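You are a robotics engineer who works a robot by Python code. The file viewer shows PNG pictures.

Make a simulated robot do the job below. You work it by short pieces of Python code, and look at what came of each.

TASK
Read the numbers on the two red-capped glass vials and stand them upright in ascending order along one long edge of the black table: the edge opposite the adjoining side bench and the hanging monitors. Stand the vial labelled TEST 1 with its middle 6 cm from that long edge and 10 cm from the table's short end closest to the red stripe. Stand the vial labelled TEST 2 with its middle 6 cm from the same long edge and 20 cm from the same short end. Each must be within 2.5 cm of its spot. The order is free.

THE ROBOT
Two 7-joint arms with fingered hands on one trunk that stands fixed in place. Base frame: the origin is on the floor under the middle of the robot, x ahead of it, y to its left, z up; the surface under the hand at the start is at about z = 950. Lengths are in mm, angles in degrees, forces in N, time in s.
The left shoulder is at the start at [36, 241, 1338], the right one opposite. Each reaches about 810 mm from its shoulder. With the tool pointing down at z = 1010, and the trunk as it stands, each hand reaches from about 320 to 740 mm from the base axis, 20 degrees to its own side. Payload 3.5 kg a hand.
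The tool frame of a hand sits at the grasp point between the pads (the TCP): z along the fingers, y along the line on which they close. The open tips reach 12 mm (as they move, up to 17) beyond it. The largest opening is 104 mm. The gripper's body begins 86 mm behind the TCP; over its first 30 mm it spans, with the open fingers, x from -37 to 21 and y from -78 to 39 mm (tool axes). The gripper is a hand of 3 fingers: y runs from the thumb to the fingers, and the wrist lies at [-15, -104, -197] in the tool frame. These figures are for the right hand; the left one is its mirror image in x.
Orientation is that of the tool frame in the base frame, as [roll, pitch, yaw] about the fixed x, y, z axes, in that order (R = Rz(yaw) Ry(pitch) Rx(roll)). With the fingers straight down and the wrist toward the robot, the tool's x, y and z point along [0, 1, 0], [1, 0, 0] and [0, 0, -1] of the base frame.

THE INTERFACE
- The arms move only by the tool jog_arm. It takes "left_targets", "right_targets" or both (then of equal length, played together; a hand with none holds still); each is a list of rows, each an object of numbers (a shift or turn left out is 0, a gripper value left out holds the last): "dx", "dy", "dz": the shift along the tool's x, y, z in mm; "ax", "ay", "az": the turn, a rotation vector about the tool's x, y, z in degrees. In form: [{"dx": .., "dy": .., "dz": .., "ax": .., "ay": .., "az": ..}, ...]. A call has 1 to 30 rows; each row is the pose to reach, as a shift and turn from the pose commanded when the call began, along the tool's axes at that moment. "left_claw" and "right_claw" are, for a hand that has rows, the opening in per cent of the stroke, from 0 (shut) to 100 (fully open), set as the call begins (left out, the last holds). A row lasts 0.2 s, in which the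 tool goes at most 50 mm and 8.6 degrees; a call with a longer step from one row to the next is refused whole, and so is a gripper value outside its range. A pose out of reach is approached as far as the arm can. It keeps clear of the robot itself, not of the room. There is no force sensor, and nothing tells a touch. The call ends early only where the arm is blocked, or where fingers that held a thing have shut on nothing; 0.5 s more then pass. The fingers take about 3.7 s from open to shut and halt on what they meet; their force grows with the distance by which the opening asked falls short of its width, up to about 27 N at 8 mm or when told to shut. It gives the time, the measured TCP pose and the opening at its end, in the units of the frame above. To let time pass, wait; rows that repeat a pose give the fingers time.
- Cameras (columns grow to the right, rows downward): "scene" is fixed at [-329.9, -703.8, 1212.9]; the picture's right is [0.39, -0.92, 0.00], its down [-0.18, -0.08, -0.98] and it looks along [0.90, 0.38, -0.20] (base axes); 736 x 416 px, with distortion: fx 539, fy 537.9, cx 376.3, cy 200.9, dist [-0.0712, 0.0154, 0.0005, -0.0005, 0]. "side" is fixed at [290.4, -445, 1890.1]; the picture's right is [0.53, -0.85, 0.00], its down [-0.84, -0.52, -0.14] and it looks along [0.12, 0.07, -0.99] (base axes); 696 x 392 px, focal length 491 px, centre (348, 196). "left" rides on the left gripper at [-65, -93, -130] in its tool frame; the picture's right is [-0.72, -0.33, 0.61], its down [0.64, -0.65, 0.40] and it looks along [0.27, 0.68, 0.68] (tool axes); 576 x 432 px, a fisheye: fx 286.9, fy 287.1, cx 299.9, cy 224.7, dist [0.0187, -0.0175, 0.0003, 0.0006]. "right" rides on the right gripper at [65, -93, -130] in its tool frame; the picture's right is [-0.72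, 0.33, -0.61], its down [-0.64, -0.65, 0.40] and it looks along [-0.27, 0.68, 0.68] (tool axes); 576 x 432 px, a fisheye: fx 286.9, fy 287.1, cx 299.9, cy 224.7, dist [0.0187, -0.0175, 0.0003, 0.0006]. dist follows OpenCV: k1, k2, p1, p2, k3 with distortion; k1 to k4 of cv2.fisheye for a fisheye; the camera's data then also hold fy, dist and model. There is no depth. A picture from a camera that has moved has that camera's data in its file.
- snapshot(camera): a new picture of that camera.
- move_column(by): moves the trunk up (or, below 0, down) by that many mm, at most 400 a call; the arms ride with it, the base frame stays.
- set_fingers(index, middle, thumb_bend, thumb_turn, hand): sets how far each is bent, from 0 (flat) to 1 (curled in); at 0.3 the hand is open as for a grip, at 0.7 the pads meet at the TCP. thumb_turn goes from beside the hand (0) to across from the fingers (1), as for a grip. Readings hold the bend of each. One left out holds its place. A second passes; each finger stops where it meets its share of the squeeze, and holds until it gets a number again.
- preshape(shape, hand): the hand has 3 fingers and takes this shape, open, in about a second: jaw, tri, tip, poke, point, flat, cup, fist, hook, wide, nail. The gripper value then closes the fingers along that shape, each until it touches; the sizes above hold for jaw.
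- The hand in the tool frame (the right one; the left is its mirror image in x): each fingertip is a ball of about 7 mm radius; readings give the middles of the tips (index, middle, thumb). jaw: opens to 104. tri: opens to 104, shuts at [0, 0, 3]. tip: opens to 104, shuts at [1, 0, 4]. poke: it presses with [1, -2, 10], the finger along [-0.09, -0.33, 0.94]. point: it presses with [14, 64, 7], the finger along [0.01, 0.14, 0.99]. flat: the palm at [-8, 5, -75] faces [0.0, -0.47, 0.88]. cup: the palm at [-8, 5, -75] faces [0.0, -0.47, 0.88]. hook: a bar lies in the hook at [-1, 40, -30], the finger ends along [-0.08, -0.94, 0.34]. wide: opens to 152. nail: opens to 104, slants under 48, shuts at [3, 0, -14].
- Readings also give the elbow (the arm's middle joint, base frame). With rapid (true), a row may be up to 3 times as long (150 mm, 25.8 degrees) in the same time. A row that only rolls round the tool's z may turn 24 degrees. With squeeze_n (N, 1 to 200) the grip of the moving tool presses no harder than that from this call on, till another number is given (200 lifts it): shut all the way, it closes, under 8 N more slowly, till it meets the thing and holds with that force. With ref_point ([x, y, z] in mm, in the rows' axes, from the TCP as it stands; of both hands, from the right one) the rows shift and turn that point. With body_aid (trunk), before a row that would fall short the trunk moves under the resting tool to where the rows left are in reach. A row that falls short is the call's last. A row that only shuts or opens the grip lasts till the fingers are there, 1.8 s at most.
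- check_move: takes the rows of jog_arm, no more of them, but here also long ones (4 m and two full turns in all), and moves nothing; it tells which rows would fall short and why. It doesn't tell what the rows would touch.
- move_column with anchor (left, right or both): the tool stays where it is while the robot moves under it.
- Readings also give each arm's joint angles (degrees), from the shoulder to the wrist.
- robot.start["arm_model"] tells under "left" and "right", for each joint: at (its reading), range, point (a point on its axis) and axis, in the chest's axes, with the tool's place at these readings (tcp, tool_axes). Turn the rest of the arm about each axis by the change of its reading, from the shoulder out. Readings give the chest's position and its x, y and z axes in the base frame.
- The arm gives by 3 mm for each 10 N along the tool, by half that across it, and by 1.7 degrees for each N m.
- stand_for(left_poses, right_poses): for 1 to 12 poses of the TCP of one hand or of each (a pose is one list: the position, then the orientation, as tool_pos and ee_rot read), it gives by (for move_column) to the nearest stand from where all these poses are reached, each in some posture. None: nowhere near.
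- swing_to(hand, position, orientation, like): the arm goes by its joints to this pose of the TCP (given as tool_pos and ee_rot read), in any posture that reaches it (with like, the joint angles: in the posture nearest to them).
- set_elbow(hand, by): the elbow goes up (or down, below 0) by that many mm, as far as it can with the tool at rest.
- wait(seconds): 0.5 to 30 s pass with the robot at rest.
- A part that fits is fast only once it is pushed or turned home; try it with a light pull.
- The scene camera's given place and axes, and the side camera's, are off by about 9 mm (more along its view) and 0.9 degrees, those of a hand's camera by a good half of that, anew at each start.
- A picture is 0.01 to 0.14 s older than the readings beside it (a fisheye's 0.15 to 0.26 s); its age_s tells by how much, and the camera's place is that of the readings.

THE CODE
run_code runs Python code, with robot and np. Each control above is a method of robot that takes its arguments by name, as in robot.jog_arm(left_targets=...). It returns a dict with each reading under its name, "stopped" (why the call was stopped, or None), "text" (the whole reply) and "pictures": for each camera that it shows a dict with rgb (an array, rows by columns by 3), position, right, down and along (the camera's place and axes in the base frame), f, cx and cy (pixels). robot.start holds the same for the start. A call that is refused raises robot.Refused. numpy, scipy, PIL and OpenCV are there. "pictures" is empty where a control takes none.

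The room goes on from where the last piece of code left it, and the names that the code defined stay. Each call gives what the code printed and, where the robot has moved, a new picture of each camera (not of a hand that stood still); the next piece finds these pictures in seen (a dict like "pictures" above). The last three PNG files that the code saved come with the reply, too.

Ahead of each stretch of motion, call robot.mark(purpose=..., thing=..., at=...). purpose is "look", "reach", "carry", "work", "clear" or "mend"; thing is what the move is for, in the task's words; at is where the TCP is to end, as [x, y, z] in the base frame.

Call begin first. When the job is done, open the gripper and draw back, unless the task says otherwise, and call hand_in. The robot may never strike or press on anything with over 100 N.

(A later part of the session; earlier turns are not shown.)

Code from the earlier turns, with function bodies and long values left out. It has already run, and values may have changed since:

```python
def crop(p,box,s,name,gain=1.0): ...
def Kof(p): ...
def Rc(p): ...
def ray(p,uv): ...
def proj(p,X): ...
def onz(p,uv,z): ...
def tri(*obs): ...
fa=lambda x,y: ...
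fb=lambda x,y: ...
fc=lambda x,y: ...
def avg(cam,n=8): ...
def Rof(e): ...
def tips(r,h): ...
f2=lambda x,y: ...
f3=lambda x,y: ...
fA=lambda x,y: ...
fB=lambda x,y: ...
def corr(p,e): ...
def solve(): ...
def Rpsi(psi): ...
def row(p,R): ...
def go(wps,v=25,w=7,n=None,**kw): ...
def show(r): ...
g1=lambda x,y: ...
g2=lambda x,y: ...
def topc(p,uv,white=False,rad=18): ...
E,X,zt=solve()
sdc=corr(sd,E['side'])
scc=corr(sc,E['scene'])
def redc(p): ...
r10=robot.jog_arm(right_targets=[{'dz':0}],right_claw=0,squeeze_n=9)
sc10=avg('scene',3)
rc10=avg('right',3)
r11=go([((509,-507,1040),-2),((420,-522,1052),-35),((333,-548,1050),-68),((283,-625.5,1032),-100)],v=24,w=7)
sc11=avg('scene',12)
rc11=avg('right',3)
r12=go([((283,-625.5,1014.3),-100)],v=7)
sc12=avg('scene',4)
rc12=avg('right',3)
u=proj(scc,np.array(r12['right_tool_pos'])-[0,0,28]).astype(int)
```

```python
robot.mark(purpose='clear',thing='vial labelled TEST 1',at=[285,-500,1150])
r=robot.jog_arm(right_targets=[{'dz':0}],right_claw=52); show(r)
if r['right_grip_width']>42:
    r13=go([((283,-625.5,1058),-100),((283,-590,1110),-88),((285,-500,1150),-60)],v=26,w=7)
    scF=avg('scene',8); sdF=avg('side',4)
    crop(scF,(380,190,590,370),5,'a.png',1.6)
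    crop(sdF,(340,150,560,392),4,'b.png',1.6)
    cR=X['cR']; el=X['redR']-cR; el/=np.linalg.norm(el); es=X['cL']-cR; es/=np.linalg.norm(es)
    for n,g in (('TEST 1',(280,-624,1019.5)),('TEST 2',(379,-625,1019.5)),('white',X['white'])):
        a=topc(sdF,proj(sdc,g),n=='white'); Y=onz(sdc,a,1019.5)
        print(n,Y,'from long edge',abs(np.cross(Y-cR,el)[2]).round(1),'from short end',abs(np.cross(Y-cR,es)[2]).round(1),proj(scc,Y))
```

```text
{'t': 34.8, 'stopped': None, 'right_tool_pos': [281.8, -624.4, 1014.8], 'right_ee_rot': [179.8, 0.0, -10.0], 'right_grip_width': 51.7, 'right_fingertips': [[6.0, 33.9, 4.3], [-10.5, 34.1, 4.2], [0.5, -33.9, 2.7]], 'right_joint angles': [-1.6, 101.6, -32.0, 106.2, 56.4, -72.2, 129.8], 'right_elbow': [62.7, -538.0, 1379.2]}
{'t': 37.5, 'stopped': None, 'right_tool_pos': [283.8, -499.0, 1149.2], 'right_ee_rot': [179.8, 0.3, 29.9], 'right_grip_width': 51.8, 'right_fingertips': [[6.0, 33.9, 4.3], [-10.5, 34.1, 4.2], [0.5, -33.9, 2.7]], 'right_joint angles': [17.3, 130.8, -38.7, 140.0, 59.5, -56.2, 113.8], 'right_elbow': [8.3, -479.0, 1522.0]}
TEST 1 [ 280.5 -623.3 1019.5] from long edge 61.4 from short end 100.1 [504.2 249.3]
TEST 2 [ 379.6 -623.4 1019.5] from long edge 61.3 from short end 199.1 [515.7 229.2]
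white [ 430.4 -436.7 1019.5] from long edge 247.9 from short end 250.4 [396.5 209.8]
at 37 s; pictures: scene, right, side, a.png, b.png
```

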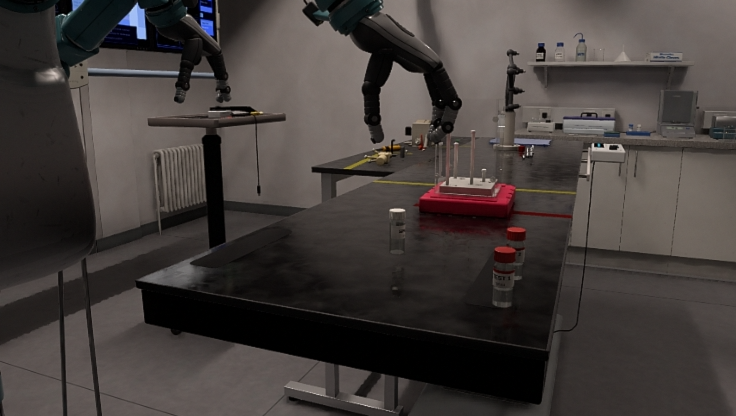

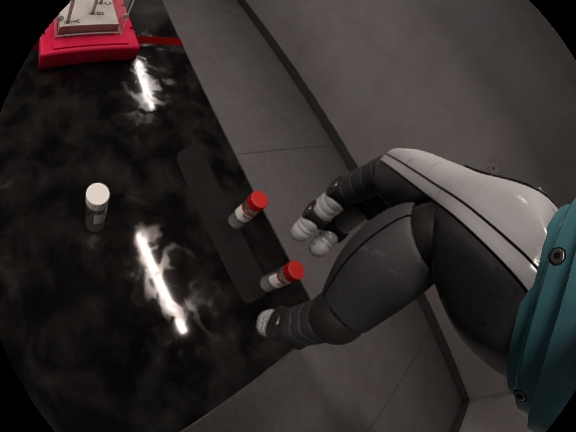

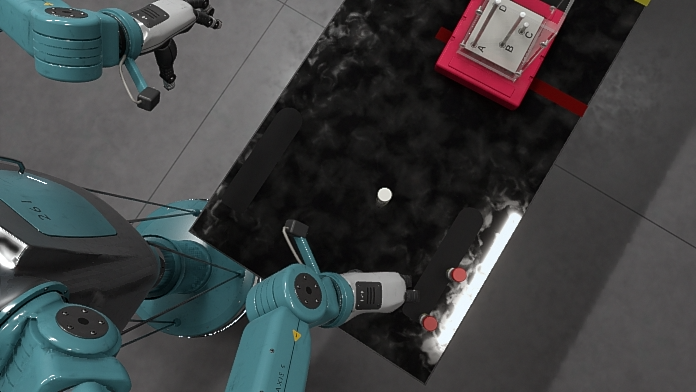

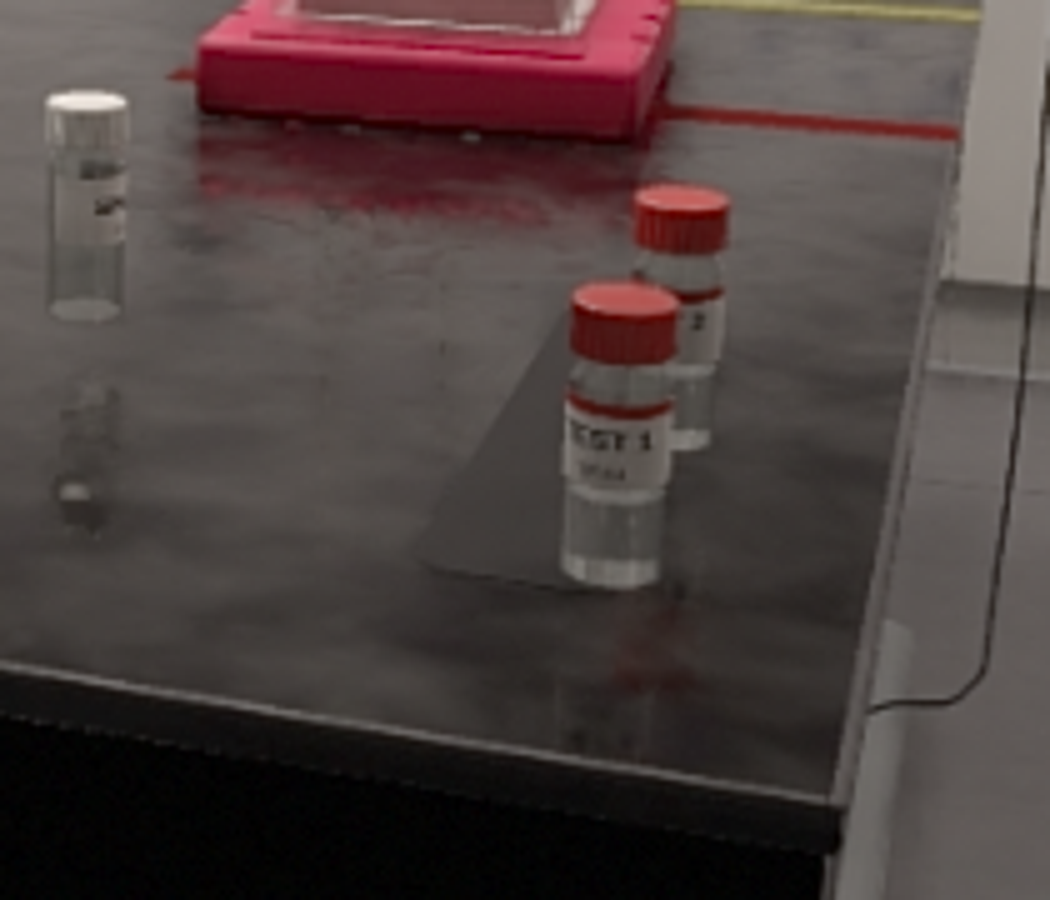

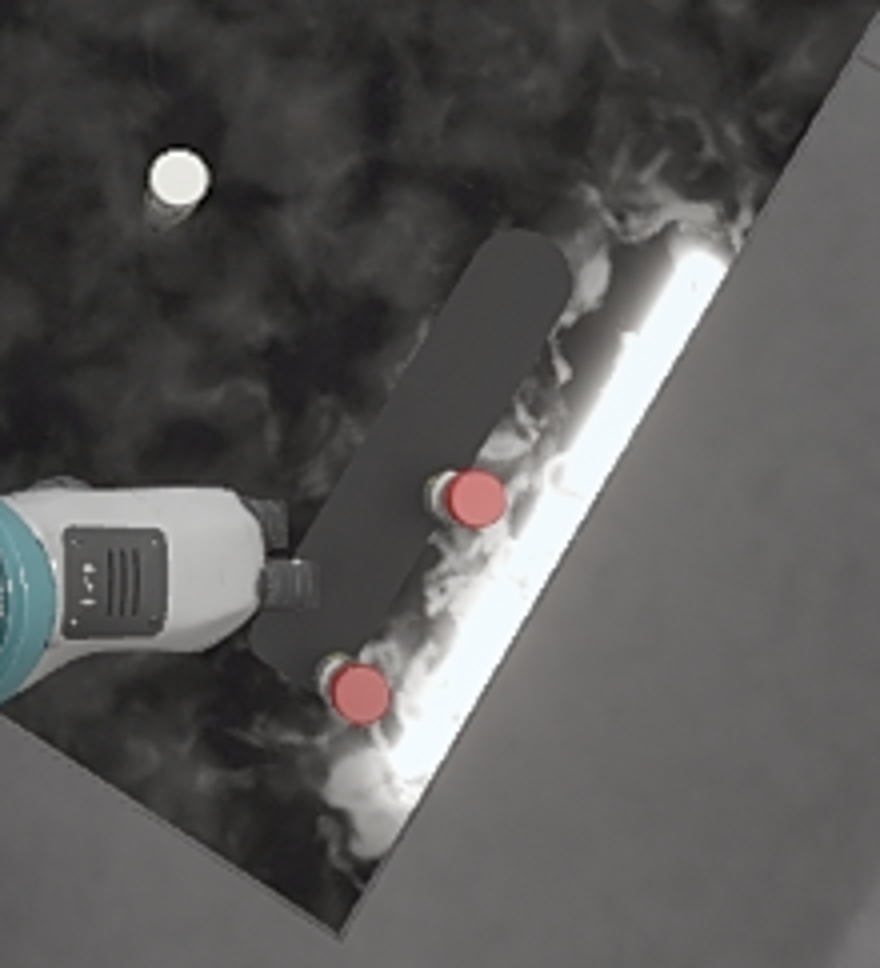

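Request:
hand_in()

```text
Handed in.
```

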